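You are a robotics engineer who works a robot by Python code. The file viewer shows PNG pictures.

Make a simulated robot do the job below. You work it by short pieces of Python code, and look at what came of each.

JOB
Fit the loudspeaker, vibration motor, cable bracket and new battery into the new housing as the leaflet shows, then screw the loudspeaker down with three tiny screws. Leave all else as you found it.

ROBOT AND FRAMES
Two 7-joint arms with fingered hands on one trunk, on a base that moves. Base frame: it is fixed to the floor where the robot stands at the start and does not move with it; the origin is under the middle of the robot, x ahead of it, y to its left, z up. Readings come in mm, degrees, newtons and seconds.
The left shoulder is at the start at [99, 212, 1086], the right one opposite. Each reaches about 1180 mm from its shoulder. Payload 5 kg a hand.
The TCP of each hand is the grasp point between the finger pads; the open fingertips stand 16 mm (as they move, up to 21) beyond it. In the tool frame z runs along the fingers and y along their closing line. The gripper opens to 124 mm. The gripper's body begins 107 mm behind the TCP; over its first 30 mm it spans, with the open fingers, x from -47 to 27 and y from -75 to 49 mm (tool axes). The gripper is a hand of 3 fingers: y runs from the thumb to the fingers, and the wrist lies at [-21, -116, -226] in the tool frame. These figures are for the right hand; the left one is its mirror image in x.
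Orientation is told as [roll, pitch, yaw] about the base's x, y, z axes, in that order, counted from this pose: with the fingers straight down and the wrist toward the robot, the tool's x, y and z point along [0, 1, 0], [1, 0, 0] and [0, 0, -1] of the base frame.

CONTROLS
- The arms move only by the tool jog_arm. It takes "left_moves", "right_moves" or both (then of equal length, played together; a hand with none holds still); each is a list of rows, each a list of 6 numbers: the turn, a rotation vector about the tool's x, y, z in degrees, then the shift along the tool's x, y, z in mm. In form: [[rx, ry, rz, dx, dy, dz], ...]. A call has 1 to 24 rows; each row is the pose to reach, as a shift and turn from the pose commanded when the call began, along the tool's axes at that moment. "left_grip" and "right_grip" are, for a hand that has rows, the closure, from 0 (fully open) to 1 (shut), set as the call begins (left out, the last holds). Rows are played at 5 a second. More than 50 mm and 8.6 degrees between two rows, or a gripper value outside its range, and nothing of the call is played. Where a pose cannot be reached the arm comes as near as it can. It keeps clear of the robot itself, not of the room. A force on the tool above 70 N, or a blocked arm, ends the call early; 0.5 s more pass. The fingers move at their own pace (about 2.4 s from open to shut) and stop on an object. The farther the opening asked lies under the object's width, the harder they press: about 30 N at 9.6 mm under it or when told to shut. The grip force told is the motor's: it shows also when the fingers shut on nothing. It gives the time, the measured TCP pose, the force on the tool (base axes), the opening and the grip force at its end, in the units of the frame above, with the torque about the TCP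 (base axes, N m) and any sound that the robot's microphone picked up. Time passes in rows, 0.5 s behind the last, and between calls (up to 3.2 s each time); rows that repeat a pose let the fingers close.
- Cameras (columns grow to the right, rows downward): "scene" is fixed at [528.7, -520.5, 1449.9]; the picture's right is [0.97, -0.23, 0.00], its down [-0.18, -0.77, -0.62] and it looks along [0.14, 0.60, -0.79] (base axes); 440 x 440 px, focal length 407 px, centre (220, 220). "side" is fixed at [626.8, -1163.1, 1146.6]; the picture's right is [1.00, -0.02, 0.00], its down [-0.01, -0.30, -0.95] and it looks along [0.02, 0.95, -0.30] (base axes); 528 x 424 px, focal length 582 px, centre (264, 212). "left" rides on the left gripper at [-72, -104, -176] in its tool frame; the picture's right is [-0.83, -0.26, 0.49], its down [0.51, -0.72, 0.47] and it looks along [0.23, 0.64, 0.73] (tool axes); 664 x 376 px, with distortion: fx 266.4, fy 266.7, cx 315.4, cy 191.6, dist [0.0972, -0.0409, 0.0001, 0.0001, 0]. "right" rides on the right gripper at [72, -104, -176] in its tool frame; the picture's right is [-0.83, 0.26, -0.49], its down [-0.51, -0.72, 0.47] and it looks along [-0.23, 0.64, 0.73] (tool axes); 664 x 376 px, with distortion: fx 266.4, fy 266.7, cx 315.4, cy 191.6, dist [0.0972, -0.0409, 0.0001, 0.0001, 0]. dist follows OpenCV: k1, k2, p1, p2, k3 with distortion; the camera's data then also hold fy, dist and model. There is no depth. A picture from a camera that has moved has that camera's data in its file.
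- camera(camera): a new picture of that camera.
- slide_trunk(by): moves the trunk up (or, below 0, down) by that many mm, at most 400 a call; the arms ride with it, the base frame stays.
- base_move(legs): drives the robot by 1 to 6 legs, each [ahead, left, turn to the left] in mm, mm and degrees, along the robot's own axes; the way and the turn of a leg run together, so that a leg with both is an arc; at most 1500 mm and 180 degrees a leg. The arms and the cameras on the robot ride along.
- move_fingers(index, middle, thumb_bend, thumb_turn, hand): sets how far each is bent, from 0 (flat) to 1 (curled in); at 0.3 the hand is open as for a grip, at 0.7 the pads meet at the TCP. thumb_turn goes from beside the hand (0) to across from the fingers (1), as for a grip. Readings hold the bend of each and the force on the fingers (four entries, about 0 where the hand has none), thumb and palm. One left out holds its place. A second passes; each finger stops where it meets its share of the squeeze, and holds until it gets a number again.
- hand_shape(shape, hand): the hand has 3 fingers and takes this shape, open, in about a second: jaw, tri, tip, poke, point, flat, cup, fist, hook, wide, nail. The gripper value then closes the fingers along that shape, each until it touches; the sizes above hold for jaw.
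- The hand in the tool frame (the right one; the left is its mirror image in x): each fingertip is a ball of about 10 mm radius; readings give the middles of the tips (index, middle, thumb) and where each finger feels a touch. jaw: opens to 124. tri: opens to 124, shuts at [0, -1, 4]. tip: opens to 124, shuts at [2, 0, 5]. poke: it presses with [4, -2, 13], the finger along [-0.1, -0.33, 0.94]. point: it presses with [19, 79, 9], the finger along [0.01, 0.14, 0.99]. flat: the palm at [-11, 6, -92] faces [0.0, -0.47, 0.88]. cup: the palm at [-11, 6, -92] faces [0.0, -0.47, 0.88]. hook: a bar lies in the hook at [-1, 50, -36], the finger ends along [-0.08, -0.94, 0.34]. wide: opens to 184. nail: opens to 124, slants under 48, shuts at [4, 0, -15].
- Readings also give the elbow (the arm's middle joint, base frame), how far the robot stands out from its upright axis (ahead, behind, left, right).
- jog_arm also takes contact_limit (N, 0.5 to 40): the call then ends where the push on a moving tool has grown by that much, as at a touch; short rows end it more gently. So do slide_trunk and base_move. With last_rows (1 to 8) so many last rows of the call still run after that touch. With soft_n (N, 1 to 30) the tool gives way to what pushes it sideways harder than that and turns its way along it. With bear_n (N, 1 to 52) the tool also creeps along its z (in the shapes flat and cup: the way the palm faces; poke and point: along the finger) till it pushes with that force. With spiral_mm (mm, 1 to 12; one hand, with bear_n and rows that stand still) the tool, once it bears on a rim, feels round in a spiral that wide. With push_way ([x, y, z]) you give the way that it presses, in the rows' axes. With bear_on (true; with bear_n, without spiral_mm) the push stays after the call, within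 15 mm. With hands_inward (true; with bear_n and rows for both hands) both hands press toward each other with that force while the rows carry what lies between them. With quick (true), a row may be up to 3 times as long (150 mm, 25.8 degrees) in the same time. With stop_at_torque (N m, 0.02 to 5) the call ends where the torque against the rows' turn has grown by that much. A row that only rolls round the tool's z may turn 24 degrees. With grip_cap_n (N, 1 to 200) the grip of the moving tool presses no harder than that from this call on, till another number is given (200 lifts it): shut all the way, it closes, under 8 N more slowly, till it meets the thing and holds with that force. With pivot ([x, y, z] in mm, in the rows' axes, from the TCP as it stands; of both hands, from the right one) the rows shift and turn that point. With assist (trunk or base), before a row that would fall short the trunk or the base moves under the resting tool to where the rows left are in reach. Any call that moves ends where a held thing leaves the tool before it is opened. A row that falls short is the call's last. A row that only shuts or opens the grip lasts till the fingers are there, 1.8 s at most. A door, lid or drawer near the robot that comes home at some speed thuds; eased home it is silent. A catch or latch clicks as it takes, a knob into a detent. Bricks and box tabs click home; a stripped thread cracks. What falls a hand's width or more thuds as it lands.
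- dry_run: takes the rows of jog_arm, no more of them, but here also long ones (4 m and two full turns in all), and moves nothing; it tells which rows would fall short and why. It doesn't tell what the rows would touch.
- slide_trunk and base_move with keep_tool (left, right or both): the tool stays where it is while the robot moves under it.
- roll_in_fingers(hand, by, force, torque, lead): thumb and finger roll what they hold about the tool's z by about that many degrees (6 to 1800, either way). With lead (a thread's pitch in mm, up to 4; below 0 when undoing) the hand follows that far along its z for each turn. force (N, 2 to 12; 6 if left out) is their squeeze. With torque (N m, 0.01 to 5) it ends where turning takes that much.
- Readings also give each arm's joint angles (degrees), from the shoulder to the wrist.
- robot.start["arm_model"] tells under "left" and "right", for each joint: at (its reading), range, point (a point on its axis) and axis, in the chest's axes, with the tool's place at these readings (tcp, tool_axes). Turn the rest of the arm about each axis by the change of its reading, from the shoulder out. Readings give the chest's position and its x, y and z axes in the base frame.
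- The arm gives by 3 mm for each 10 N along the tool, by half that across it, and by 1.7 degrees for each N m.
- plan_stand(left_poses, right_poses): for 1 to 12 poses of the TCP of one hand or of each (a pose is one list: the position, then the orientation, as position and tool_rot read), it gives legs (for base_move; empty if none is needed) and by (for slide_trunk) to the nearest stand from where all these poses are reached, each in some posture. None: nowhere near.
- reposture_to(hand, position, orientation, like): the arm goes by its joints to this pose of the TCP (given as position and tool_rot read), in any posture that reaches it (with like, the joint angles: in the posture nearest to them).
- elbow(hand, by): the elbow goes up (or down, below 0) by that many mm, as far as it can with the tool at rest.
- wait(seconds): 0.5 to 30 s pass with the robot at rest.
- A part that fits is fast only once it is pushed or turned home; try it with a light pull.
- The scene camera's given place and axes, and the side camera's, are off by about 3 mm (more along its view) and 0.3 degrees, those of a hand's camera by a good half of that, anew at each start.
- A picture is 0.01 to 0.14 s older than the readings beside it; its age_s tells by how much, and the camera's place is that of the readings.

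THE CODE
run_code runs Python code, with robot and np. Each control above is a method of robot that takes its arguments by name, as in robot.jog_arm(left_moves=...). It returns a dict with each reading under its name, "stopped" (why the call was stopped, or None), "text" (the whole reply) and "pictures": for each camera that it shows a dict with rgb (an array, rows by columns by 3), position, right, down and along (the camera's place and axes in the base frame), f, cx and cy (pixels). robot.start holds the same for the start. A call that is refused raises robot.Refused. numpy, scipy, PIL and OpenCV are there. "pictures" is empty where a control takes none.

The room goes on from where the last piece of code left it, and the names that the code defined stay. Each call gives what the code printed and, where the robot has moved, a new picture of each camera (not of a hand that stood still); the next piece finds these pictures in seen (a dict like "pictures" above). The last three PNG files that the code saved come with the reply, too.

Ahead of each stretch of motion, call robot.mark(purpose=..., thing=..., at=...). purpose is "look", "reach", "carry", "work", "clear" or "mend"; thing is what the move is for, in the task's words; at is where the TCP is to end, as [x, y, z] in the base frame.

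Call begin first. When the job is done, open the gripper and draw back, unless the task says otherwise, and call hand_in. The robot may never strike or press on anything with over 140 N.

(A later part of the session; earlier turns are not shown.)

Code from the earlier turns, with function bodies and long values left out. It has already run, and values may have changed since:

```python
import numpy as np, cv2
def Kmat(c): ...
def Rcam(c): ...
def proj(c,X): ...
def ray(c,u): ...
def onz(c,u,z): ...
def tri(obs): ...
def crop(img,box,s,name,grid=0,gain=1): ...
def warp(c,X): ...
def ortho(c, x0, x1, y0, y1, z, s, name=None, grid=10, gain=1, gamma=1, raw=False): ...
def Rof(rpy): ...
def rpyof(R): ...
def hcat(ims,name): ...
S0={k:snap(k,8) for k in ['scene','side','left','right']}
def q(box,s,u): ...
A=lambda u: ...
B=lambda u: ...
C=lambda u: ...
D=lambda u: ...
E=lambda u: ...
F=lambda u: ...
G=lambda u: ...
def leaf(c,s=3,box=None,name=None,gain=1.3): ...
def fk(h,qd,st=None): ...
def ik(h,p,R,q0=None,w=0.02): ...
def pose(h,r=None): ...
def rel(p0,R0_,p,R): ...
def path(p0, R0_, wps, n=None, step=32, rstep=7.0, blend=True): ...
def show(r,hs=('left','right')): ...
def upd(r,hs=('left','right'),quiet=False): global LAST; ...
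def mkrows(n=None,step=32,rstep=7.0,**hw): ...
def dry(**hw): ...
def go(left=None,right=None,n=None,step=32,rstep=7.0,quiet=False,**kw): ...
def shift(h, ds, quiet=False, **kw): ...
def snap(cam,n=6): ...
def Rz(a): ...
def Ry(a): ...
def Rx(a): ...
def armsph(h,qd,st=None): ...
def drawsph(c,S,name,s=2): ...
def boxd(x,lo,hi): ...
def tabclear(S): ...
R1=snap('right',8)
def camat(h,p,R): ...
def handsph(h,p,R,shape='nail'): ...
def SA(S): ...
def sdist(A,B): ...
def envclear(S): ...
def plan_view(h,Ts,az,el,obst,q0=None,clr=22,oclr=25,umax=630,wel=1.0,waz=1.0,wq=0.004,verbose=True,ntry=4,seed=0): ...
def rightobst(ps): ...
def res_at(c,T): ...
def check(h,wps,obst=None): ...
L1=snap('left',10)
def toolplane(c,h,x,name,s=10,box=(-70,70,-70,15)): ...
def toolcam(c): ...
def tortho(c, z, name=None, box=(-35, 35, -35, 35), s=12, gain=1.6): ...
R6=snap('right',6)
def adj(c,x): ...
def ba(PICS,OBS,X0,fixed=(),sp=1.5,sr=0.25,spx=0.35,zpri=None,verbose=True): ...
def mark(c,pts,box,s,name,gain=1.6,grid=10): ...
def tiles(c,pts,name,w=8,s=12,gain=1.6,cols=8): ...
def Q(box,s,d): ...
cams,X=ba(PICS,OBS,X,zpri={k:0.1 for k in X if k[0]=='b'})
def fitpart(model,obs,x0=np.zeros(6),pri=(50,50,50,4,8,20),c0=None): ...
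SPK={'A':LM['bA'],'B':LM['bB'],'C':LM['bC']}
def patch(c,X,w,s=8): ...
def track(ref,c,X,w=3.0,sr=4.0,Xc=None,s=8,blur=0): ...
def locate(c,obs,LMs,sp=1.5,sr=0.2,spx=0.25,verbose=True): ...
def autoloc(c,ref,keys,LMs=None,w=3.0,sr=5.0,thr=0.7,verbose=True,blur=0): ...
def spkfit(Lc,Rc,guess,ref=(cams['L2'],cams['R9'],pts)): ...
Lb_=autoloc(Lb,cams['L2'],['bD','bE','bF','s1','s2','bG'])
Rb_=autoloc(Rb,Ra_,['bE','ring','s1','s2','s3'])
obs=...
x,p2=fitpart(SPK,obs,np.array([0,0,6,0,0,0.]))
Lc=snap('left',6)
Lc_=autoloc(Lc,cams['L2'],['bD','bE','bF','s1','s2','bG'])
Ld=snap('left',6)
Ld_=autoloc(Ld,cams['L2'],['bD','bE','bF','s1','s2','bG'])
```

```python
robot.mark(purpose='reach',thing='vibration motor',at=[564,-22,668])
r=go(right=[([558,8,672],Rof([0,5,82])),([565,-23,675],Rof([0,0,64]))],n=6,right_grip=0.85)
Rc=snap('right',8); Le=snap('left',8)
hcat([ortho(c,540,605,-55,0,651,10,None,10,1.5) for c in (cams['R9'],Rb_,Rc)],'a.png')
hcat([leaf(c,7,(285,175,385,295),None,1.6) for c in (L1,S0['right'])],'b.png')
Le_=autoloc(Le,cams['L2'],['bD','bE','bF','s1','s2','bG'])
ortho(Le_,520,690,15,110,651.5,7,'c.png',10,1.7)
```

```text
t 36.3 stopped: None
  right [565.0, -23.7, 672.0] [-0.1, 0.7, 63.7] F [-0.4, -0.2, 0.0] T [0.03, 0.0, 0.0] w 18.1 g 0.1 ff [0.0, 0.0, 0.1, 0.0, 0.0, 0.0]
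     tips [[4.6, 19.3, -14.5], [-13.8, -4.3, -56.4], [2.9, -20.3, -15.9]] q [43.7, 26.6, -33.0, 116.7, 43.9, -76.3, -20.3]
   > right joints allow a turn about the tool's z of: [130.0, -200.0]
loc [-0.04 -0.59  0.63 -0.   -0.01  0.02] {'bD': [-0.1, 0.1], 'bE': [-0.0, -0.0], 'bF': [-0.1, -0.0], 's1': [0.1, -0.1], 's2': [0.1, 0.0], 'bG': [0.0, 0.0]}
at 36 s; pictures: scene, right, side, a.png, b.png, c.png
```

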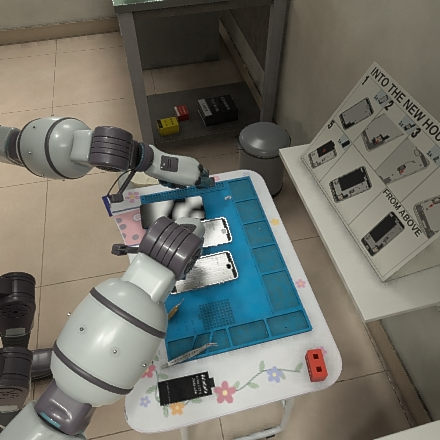

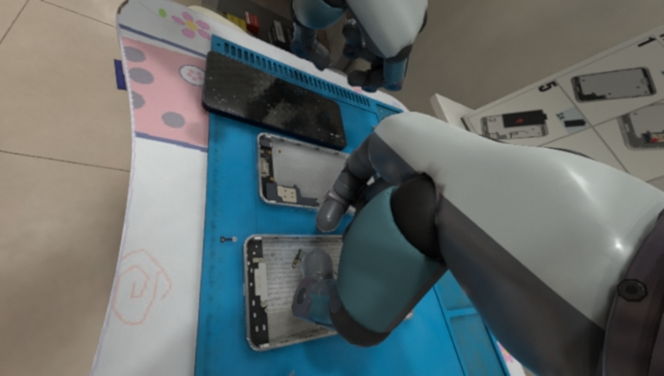

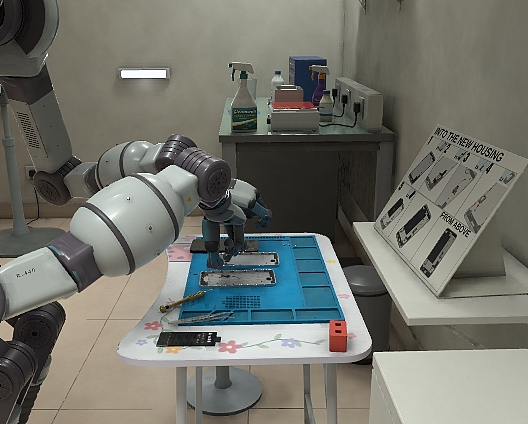

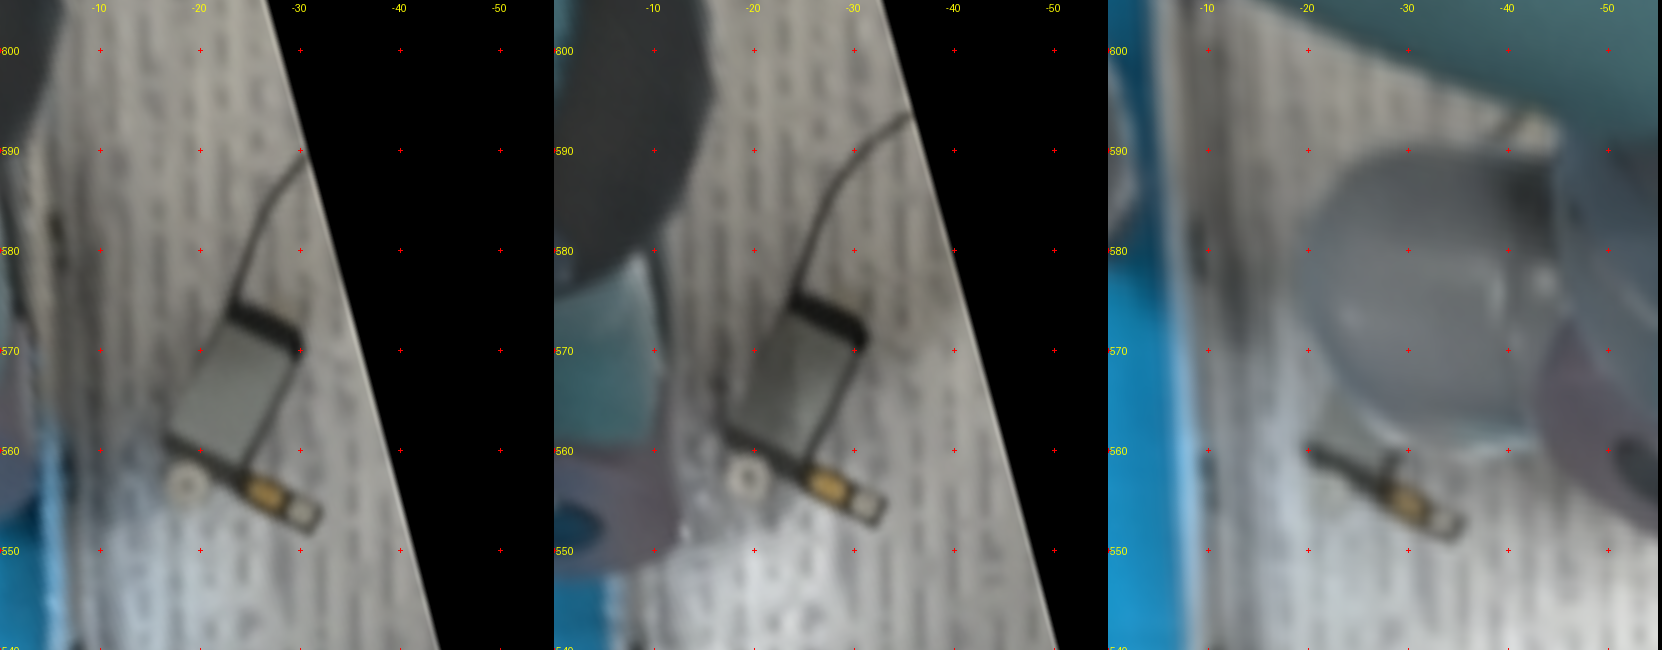

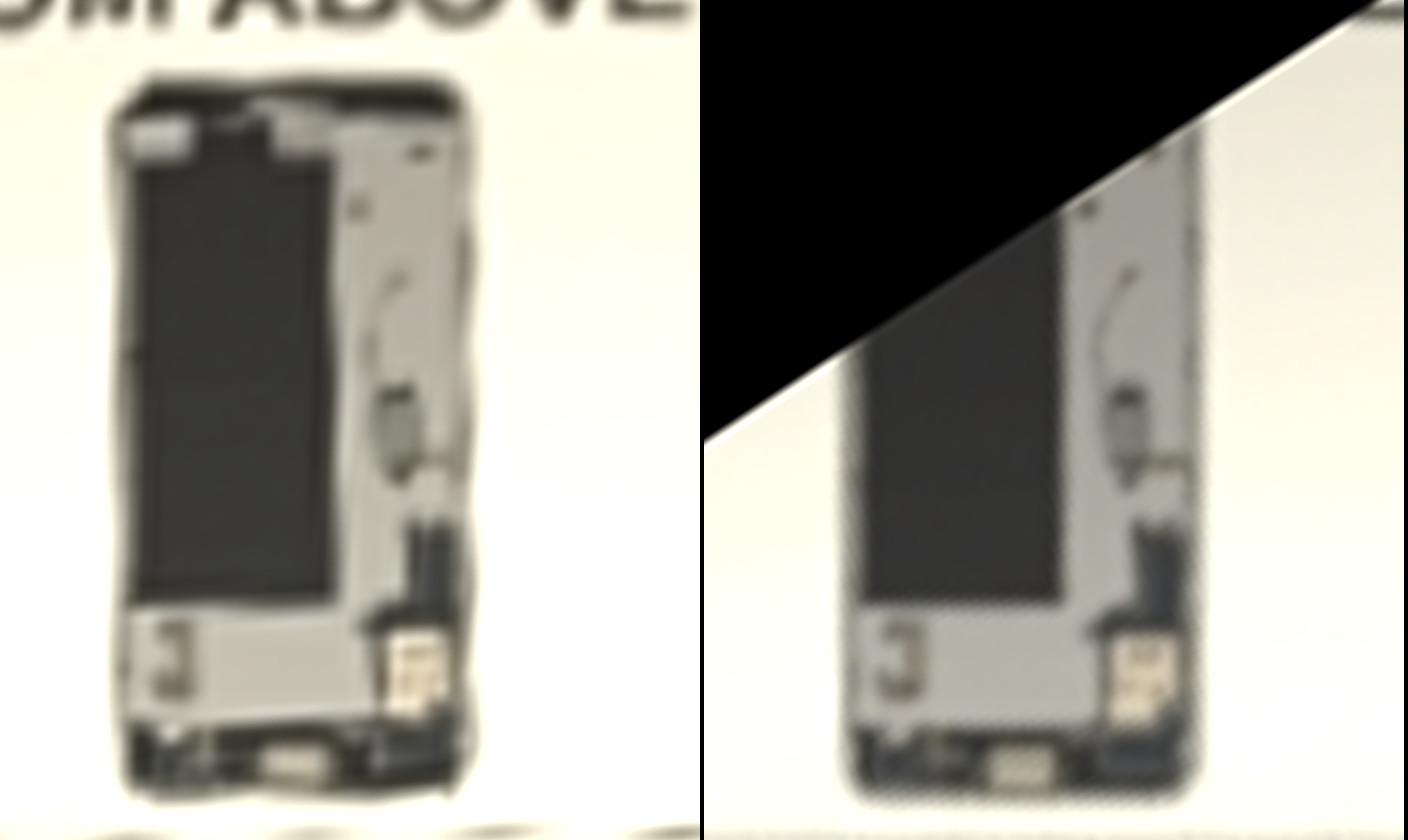

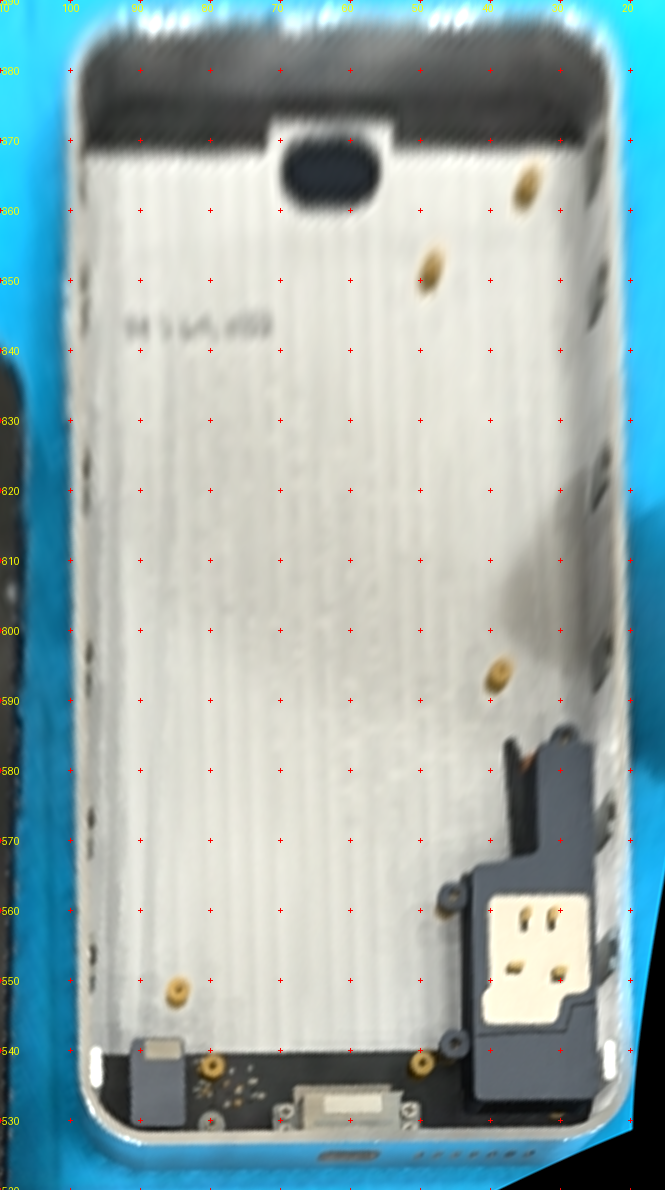

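```python
Rc_=autoloc(Rc,Le_,['bE','bF','bD','s1','s2'],w=4,sr=6,thr=0.55,blur=0.5)
R1_=autoloc(R1,cams['L1'],['bE','bF','bD','bB','bG','bH','bI'],w=4,sr=6,thr=0.55,blur=0.7)
R6_=autoloc(R6,R1_,['bF','bG','bH','bI'],w=4,sr=6,thr=0.55)
for z,nm in ((649.3,'a.png'),(653,'b.png'),(656,'c.png')):
    hcat([ortho(c,540,600,-45,30,z,7,None,10,1.5) for c in (Rb_,R1_,Rc_)],nm)
```

```text
loc [ 0.78  3.65 -0.03  0.09 -0.03  0.12] {'bE': [-0.1, 0.2], 'bF': [-0.5, -0.6], 'bD': [-0.4, 0.1], 's1': [0.6, -0.8], 's2': [0.7, 0.9]}
loc [ 0.26  6.58 -2.55 -0.1  -0.44  0.3 ] {'bE': [-0.2, 0.8], 'bF': [0.3, -0.1], 'bD': [-0.1, 0.8], 'bB': [0.1, -0.3], 'bG': [0.1, -0.4], 'bH': [-0.2, -0.2]}
loc [-0.96  5.47 -2.09 -0.03  0.02  0.14] {'bF': [0.1, 0.1], 'bG': [0.0, 0.1], 'bH': [-0.3, -0.5], 'bI': [0.0, 0.1]}
at 36 s; pictures: a.png, b.png, c.png
```

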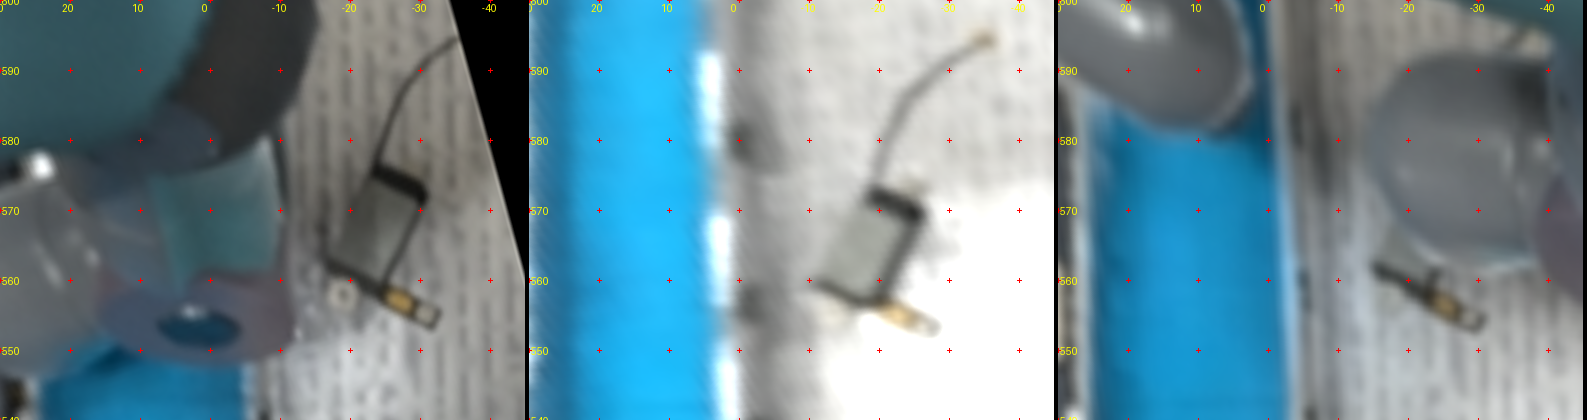

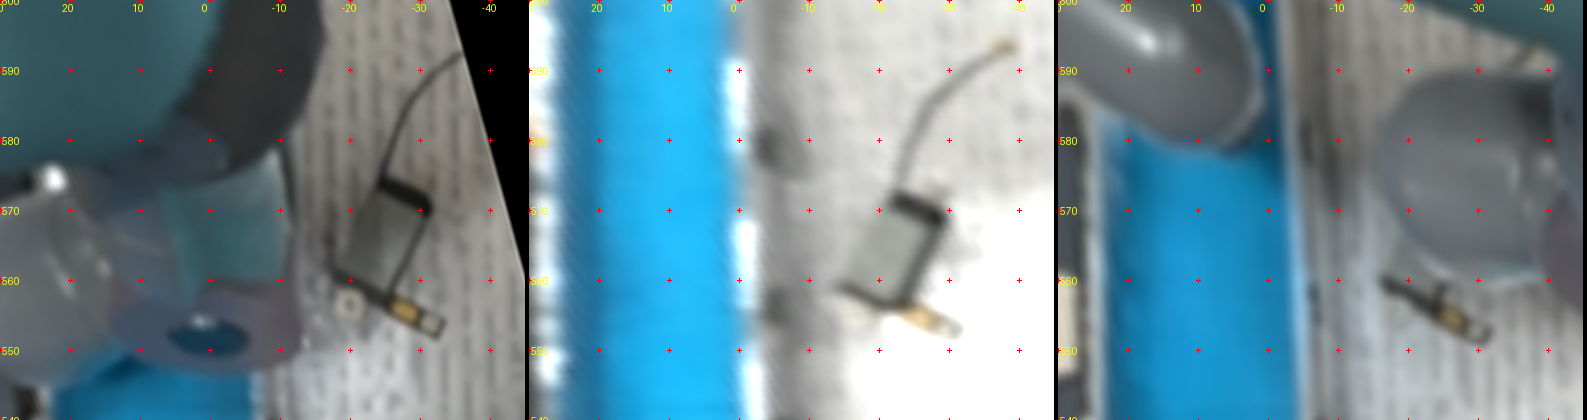

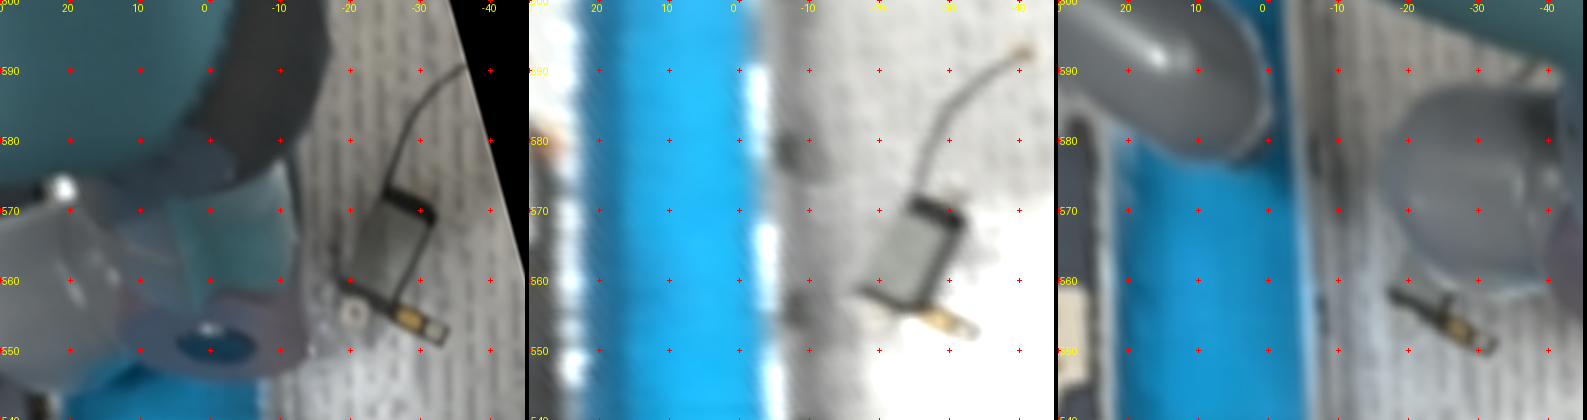

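```python
robot.mark(purpose='reach',thing='vibration motor',at=[561.5,-41.5,649])
r=go(right=[([561.3,-41.8,654],Rof([0,0,63]))],n=3)
r=shift('right',[[0,0,-1.5*i] for i in range(1,7)],contact_limit=1.5)
Rd=snap('right',6)
hcat([tortho(Rd,-4.7,None,(-30,30,-30,45),11),crop(Rd['rgb'],(280,190,360,300),7,None,10,1.6)],'a.png')
```

```text
t 37.3 stopped: None
  right [561.2, -40.9, 653.9] [-0.1, 0.1, 63.3] F [-0.9, -0.5, 0.1] T [-0.01, 0.02, 0.03] w 18.1 g 0.0 ff [0.1, 0.0, 0.0, 0.0, 0.0, 0.1]
     tips [[4.6, 19.3, -14.5], [-13.8, -4.3, -56.4], [2.9, -20.3, -15.9]] q [41.4, 28.3, -31.8, 116.2, 45.0, -73.3, -22.1]
   > right joints allow a turn about the tool's z of: [130.0, -200.0]
t 38.9 stopped: stopped in row 5 (right hand): the force on the tool changed by as much as was asked; the commanded pose now lies on the row's line, as far along as the tool got
  right [562.3, -39.7, 648.4] [0.0, 0.0, 63.3] F [-0.3, -0.7, 2.1] T [0.02, 0.02, 0.0] w 18.5 g 0.1 ff [1.4, 0.1, 0.0, 0.0, 0.0, 0.1]
     tips [[4.6, 19.3, -14.5], [-13.8, -4.3, -56.4], [2.9, -20.3, -15.9]] q [41.2, 28.3, -32.0, 115.6, 44.9, -72.7, -22.5]
   > right_touch: [[10.3, 14.9, -5.0], -, -]
   > right joints allow a turn about the tool's z of: [130.0, -200.0]
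   > stopped in row 5 (right hand): the force on the tool changed by as much as was asked; the commanded pose now lies on the row's line, as far along as the tool got
at 39 s; pictures: scene, right, side, a.png
```

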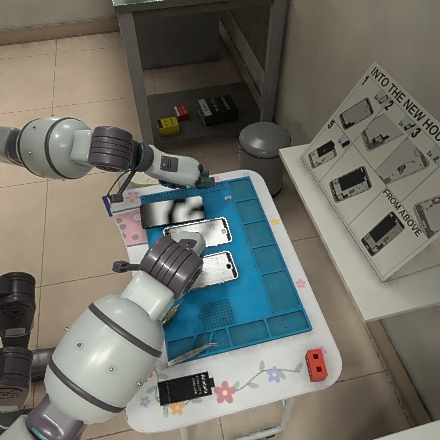

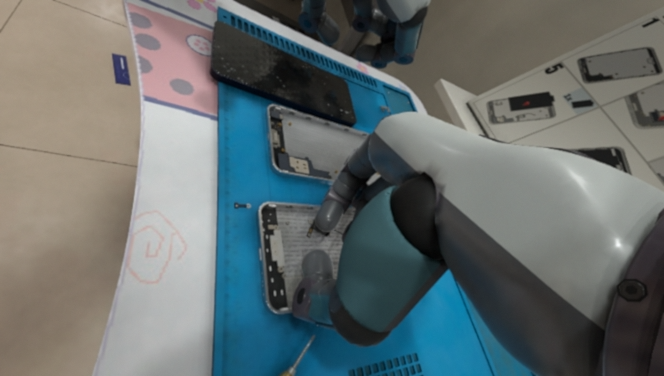

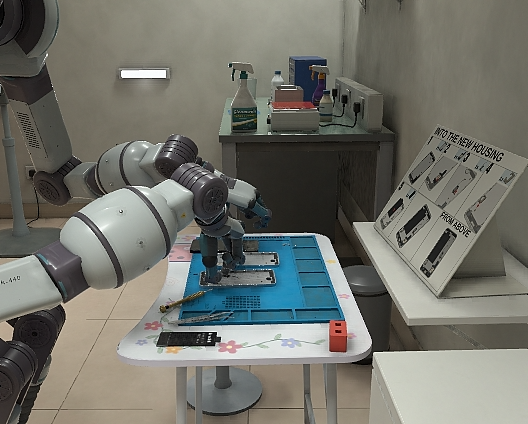

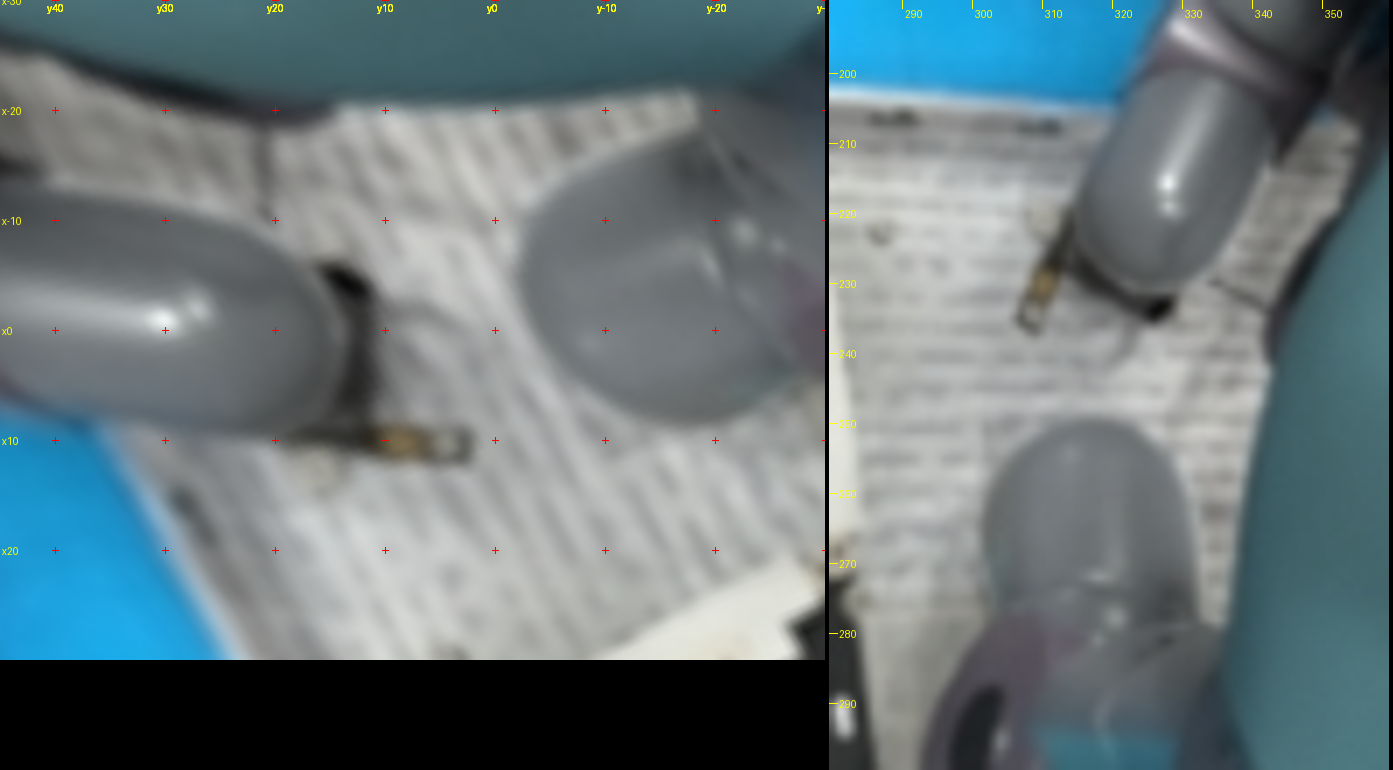

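```python
robot.mark(purpose='work',thing='vibration motor',at=[558,-52,648])
r=shift('right',[[-3*i/5,-13*i/5,0] for i in range(1,6)],bear_n=2)
Re=snap('right',6)
hcat([tortho(Re,-4.7,None,(-30,30,-30,45),11),crop(Re['rgb'],(240,170,360,330),5,None,10,1.6)],'a.png')
```

```text
t 40.4 stopped: None
  right [557.7, -53.4, 647.9] [0.0, 0.0, 63.3] F [-0.5, 0.9, 2.0] T [0.02, 0.0, 0.05] w 18.0 g 0.0 ff [2.2, 0.0, 0.1, 0.1, 0.0, 0.0]
     tips [[5.3, 19.2, -14.4], [-13.8, -4.3, -56.4], [2.9, -20.3, -15.9]] q [40.5, 29.7, -31.1, 116.2, 46.1, -72.2, -23.1]
   > right_touch: [[9.1, 20.7, -4.4], -, -]
   > right joints allow a turn about the tool's z of: [140.0, -200.0]
at 40 s; pictures: scene, right, side, a.png
```

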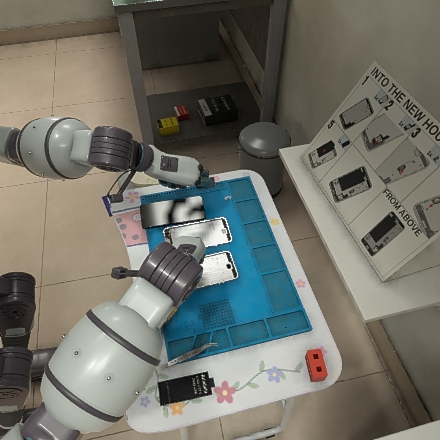

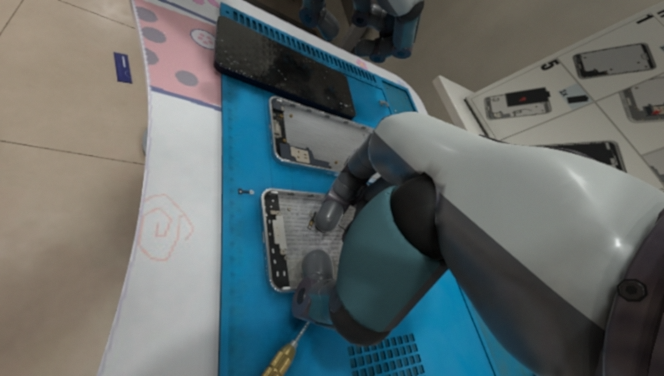

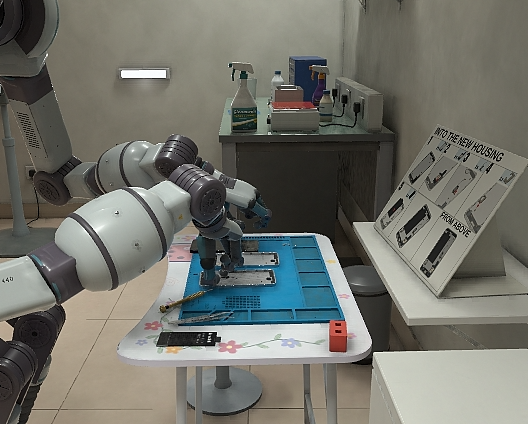

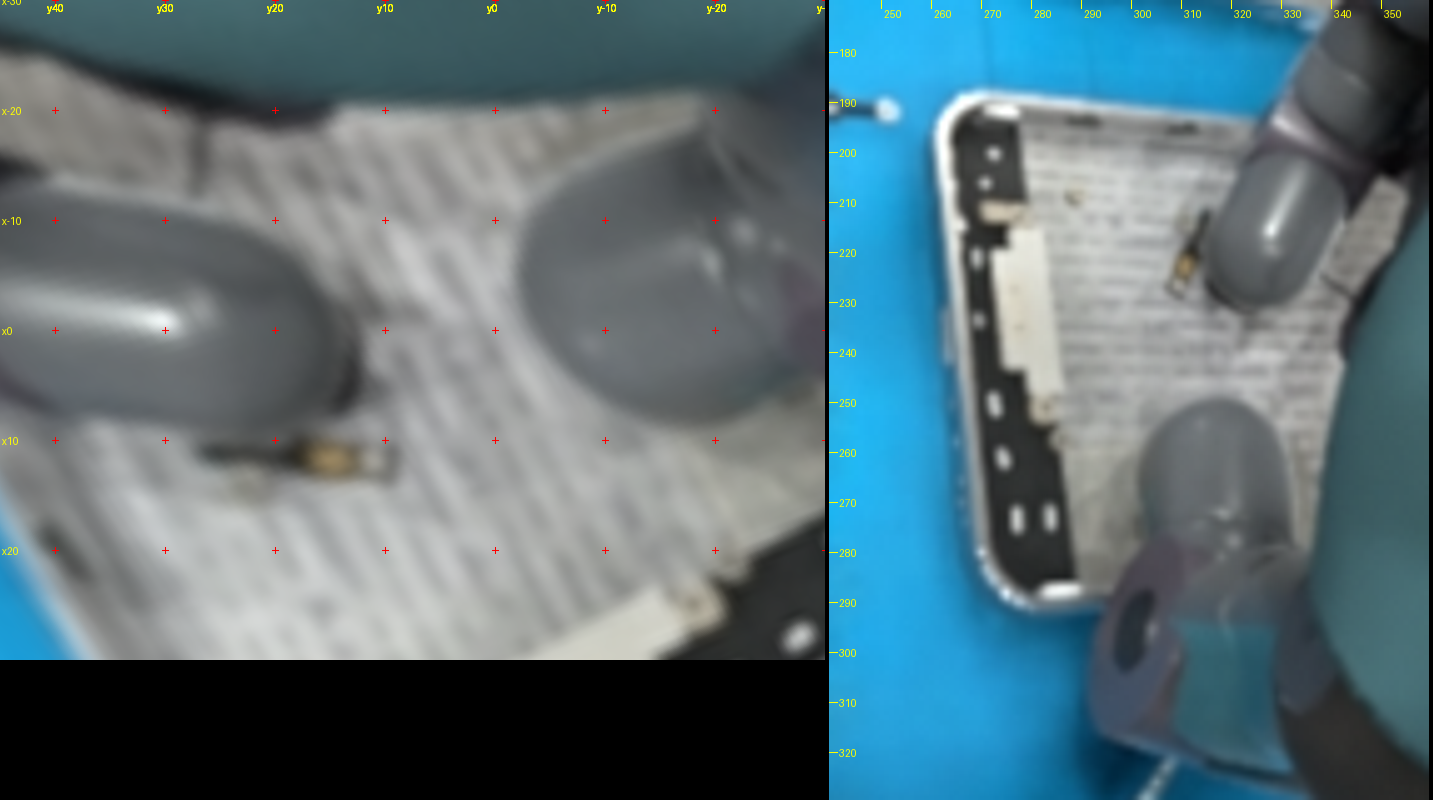

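```python
r=upd(robot.jog_arm(right_moves=[[2,0,0,0,-2,0],[4,0,0,0,-4.5,0],[6,0,0,0,-7,0]],bear_n=2,pivot=[5,20,-4.5]),('right',))
Rf=snap('right',6)
hcat([tortho(Rf,-4.7,None,(-30,30,-30,45),11),ortho(Rf,535,600,-75,0,653,10,None,10,1.5)],'a.png')
```

```text
t 41.5 stopped: None
  right [556.1, -61.0, 649.6] [-0.1, 5.9, 63.3] F [-0.8, 0.0, 1.0] T [0.0, -0.03, 0.03] w 19.1 g 0.0 ff [0.8, 0.0, 0.0, 0.0, 0.0, 0.0]
     tips [[5.3, 19.3, -14.8], [-13.8, -4.3, -56.4], [2.9, -20.3, -15.9]] q [43.1, 29.3, -33.2, 116.1, 43.6, -78.3, -20.2]
   > right_touch: [[5.2, 24.6, -6.5], -, -]
   > right joints allow a turn about the tool's z of: [140.0, -200.0]
at 42 s; pictures: scene, right, side, a.png
```

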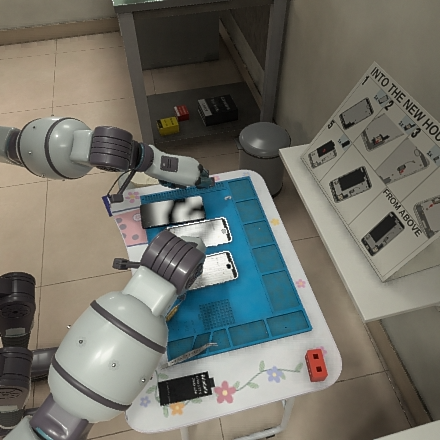

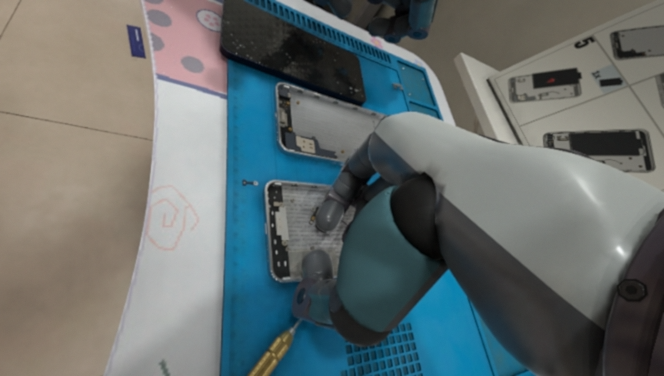

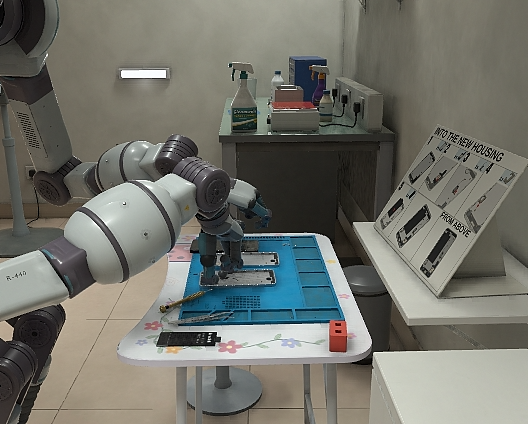

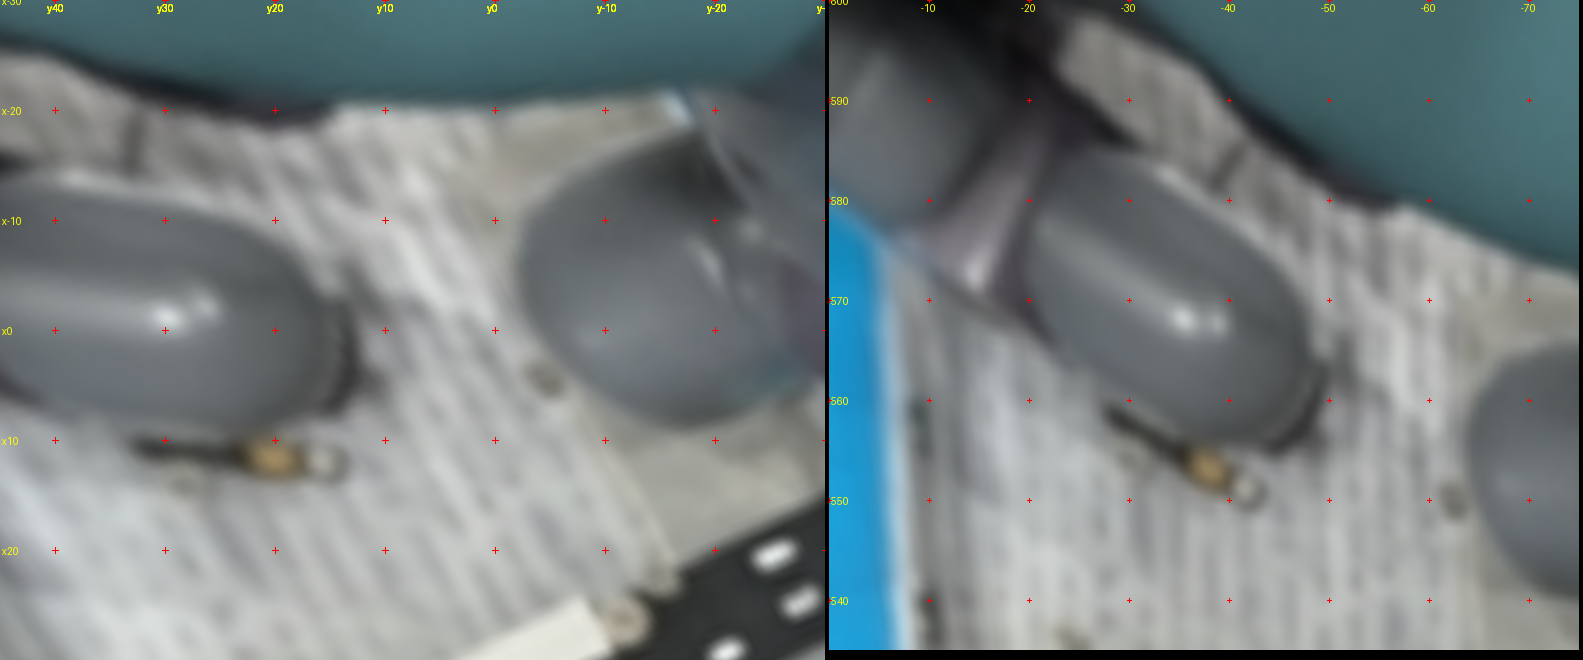

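```python
robot.mark(purpose='reach',thing='vibration motor',at=[567,-37.5,645])
p,R=pose('right'); tgt=p+R@np.array([0.5,26.3,-4.7]); print(tgt)
r=shift('right',[[0,0,3]],quiet=True)
ax=R[:,0]
d=tgt-p; 
r=shift('right',[[d[0]*.5,d[1]*.5,1.5,*(ax*-4)],[d[0],d[1],-0.5,*(ax*-7.5)],[d[0],d[1],-2,*(ax*-7.5)]],right_grip=0.915)
Rg=snap('right',6)
hcat([tortho(Rg,-2.5,None,(-30,30,-30,45),11),ortho(Rg,535,600,-75,0,653,10,None,10,1.5)],'a.png')
```

```text
[567.62 -36.97 651.57]
t 43.1 stopped: None
  right [565.9, -37.8, 649.8] [0.0, -1.4, 63.1] F [0.1, -0.9, -0.5] T [-0.02, 0.0, 0.01] w 13.1 g 3.4 ff [0.0, 0.1, 0.1, 0.0, 0.0, 0.0]
     tips [[5.0, 15.1, -15.2], [-13.8, -4.3, -56.4], [2.7, -15.8, -16.5]] q [41.2, 28.2, -31.8, 115.4, 45.6, -71.3, -22.9]
   > right joints allow a turn about the tool's z of: [130.0, -200.0]
at 43 s; pictures: scene, right, side, a.png
```

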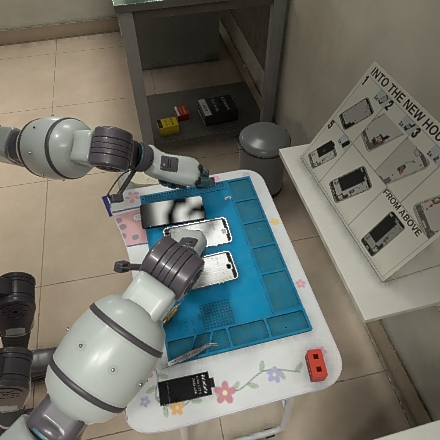

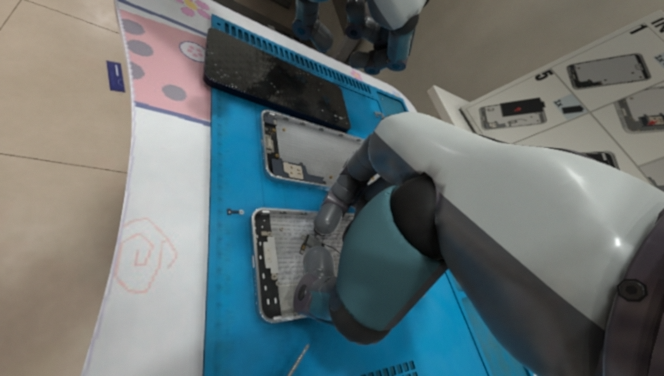

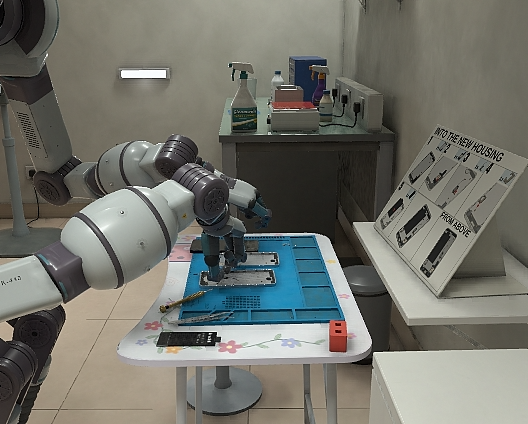

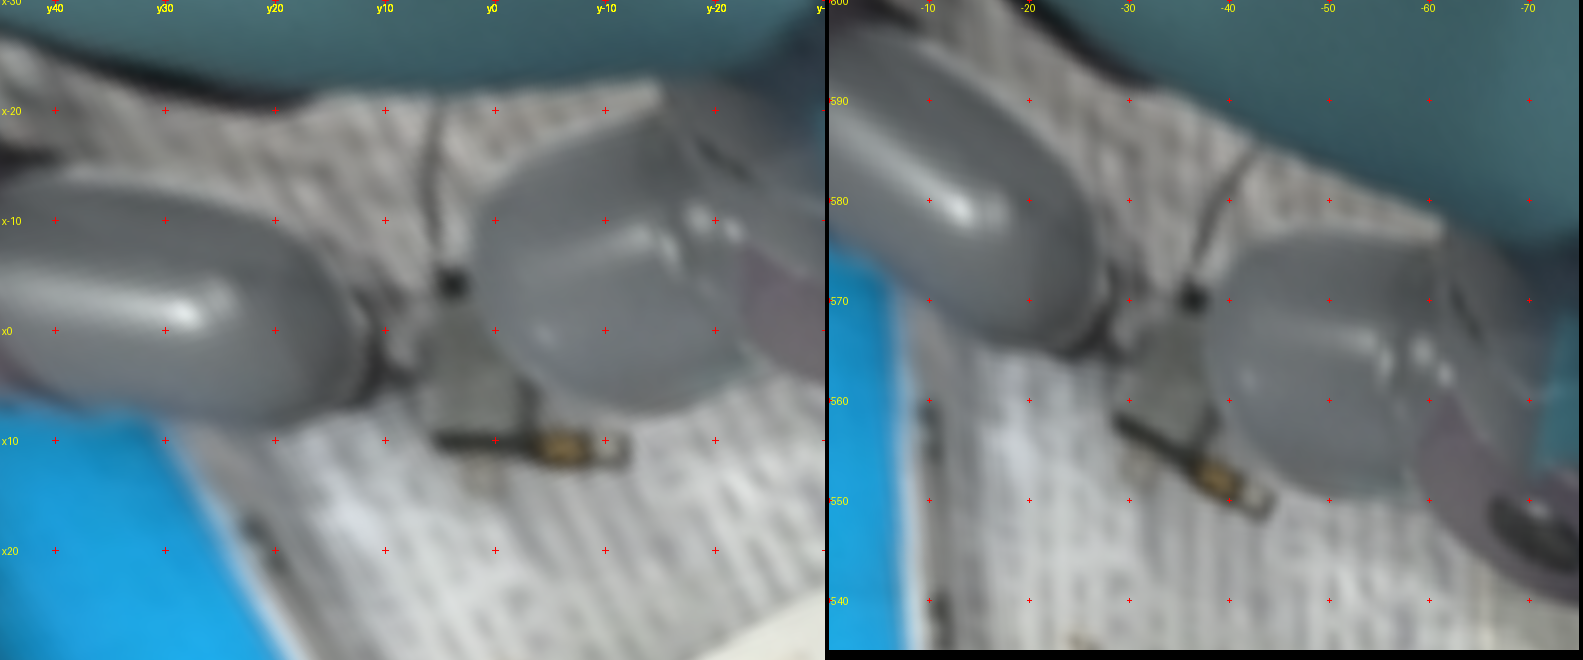

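```python
r=upd(robot.jog_arm(right_moves=[[0,0,0,0,0,0]]*7,bear_n=3),('right',))
Rh=snap('right',6)
hcat([tortho(Rh,-8,None,(-30,30,-30,45),11),ortho(Rh,535,600,-75,0,653,10,None,10,1.5)],'a.png')
```

```text
t 44.7 stopped: None
  right [566.0, -37.6, 645.9] [-0.1, -1.7, 63.1] F [0.2, 0.0, 2.6] T [0.08, 0.0, -0.03] w 10.8 g 0.0 ff [3.4, 0.0, 0.0, 0.0, 0.0, 0.0]
     tips [[6.7, 16.0, -13.9], [-13.8, -4.3, -56.4], [3.6, -17.2, -16.4]] q [41.0, 28.2, -31.8, 114.9, 45.6, -70.6, -23.4]
   > left_mean force: [-0.05, -0.08, 0.22]
   > right_mean force: [0.34, 0.29, 1.08]
   > right_touch: [[2.7, 35.4, -13.1], -, -]
   > right joints allow a turn about the tool's z of: [130.0, -200.0]
at 45 s; pictures: scene, right, side, a.png
```

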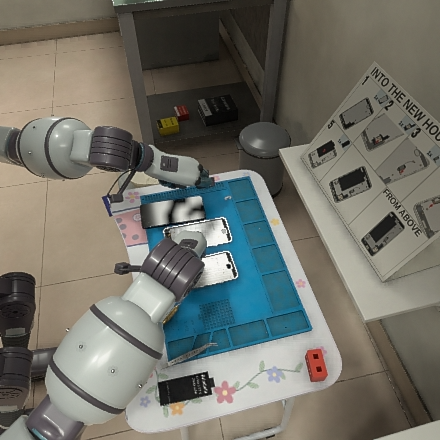

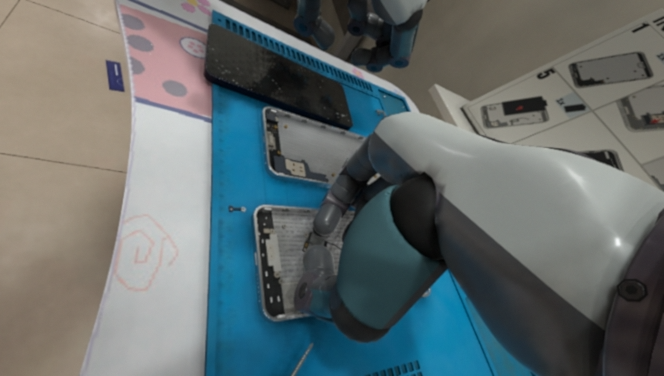

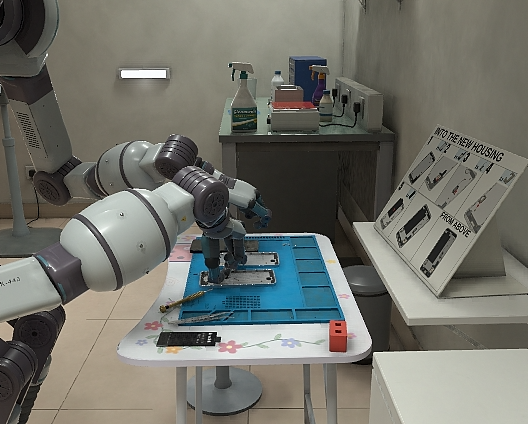

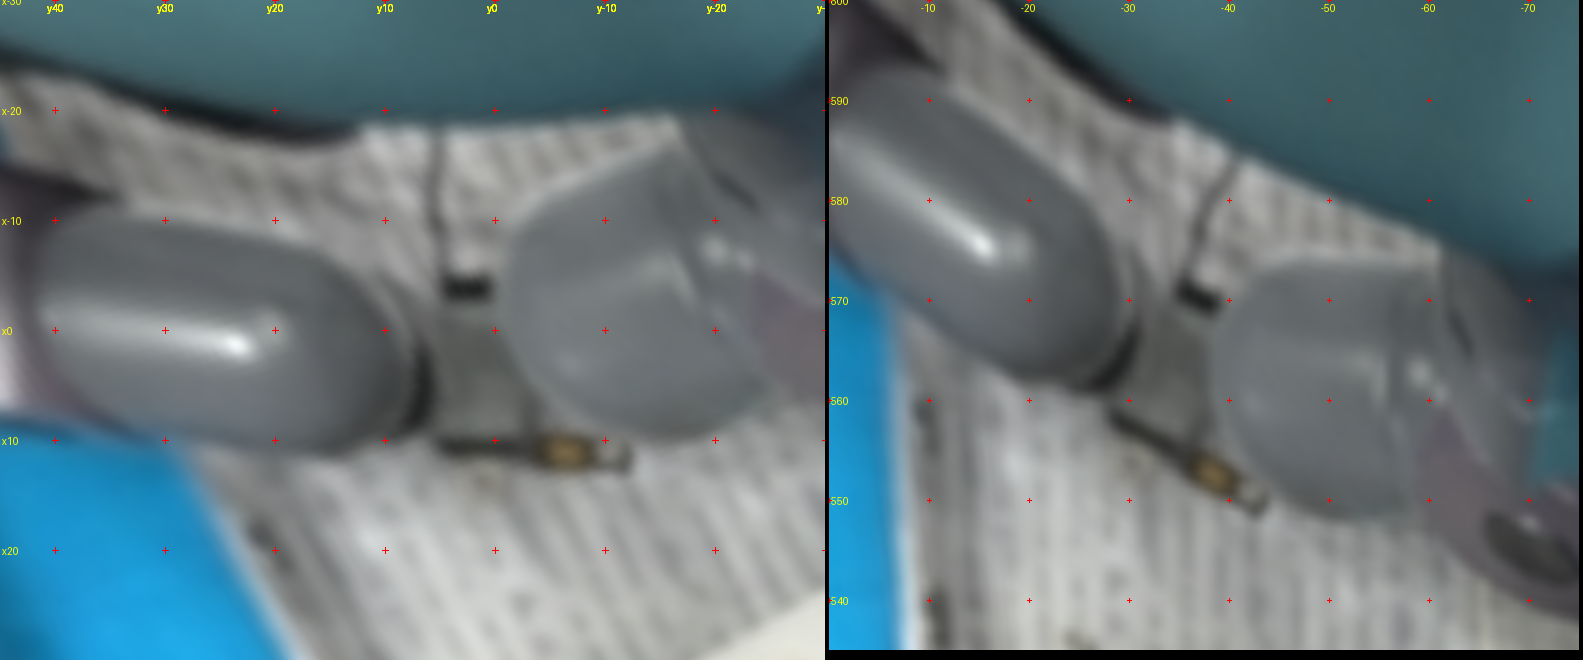

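```python
r=upd(robot.jog_arm(right_moves=[[-1.5,0,0,0,0,0]]+[[-3,0,0,0,0,0]]*4,bear_n=3,pivot=[5,8,-5]),('right',))
```

```text
t 45.9 stopped: None
  right [566.5, -36.9, 646.5] [-0.1, -4.6, 63.1] F [-2.0, 0.7, 2.7] T [-0.09, 0.01, -0.02] w 10.3 g 0.2 ff [0.1, 0.0, 0.0, 0.1, 2.5, 0.0]
     tips [[5.0, 14.8, -14.5], [-13.8, -4.3, -56.4], [2.5, -16.0, -17.4]] q [39.5, 28.7, -30.7, 115.0, 47.2, -67.4, -25.1]
   > left_mean force: [0.2, 0.0, -0.06]
   > right_mean force: [-0.54, 0.57, 3.08]
   > right_touch: [-, -, [-3.5, -48.1, -13.7]]
   > right joints allow a turn about the tool's z of: [80.0, -210.0]
at 46 s; pictures: scene, side
```

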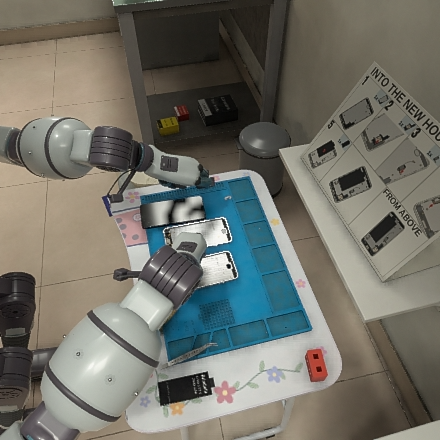

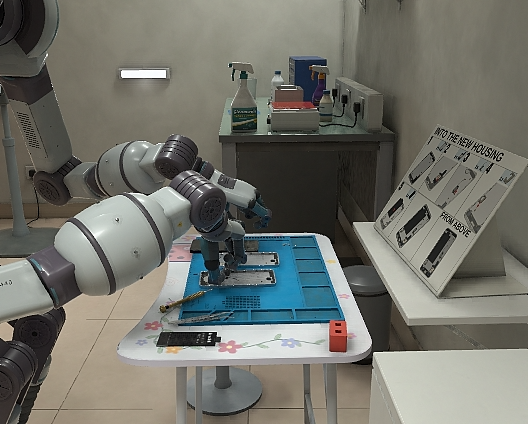

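```python
r=upd(robot.jog_arm(right_moves=[[1.5,0,0,0,0,0]]*4,bear_n=3,pivot=[5,0,-5]),('right',))
r=upd(robot.jog_arm(right_moves=[[0,0,0,0,0,0]]*5,right_grip=1.0,bear_n=3,grip_cap_n=5),('right',))
Ri=snap('right',6)
hcat([tortho(Ri,-8,None,(-30,30,-30,45),11),ortho(Ri,535,600,-75,0,653,10,None,10,1.5)],'a.png')
```

```text
t 47.3 stopped: None
  right [566.7, -36.6, 644.8] [0.1, -3.2, 63.0] F [-0.3, -0.7, 2.8] T [0.03, -0.01, 0.0] w 10.2 g 0.1 ff [2.3, 0.0, 0.0, 0.1, 1.9, 0.0]
     tips [[5.0, 14.8, -14.5], [-13.8, -4.3, -56.4], [3.0, -16.3, -16.1]] q [40.2, 28.5, -31.2, 114.9, 46.5, -68.9, -24.2]
   > left_mean force: [-0.26, 0.04, -0.15]
   > right_mean force: [-0.22, 0.06, 2.88]
   > right_touch: [[1.8, 36.7, -16.1], -, [2.0, -22.4, -7.2]]
   > right joints allow a turn about the tool's z of: [130.0, -200.0]
t 48.8 stopped: None
  right [567.1, -36.3, 645.2] [0.1, -3.3, 63.0] F [-0.3, -1.0, 2.8] T [0.1, -0.05, -0.05] w 1.5 g 5.2 ff [6.8, 0.0, 0.1, 0.0, 4.1, 0.0]
     tips [[6.0, 11.4, -13.5], [-13.1, -3.9, -66.5], [3.0, -11.7, -15.8]] q [40.2, 28.5, -31.2, 115.0, 46.5, -68.8, -24.2]
   > left_mean force: [-0.12, 0.12, 0.05]
   > right_mean force: [0.52, 0.36, 3.11]
   > right_touch: [[0.7, 3.7, -5.9], -, [-0.9, -3.5, -6.3]]
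   > right joints allow a turn about the tool's z of: [130.0, -200.0]
at 49 s; pictures: scene, right, side, a.png
```

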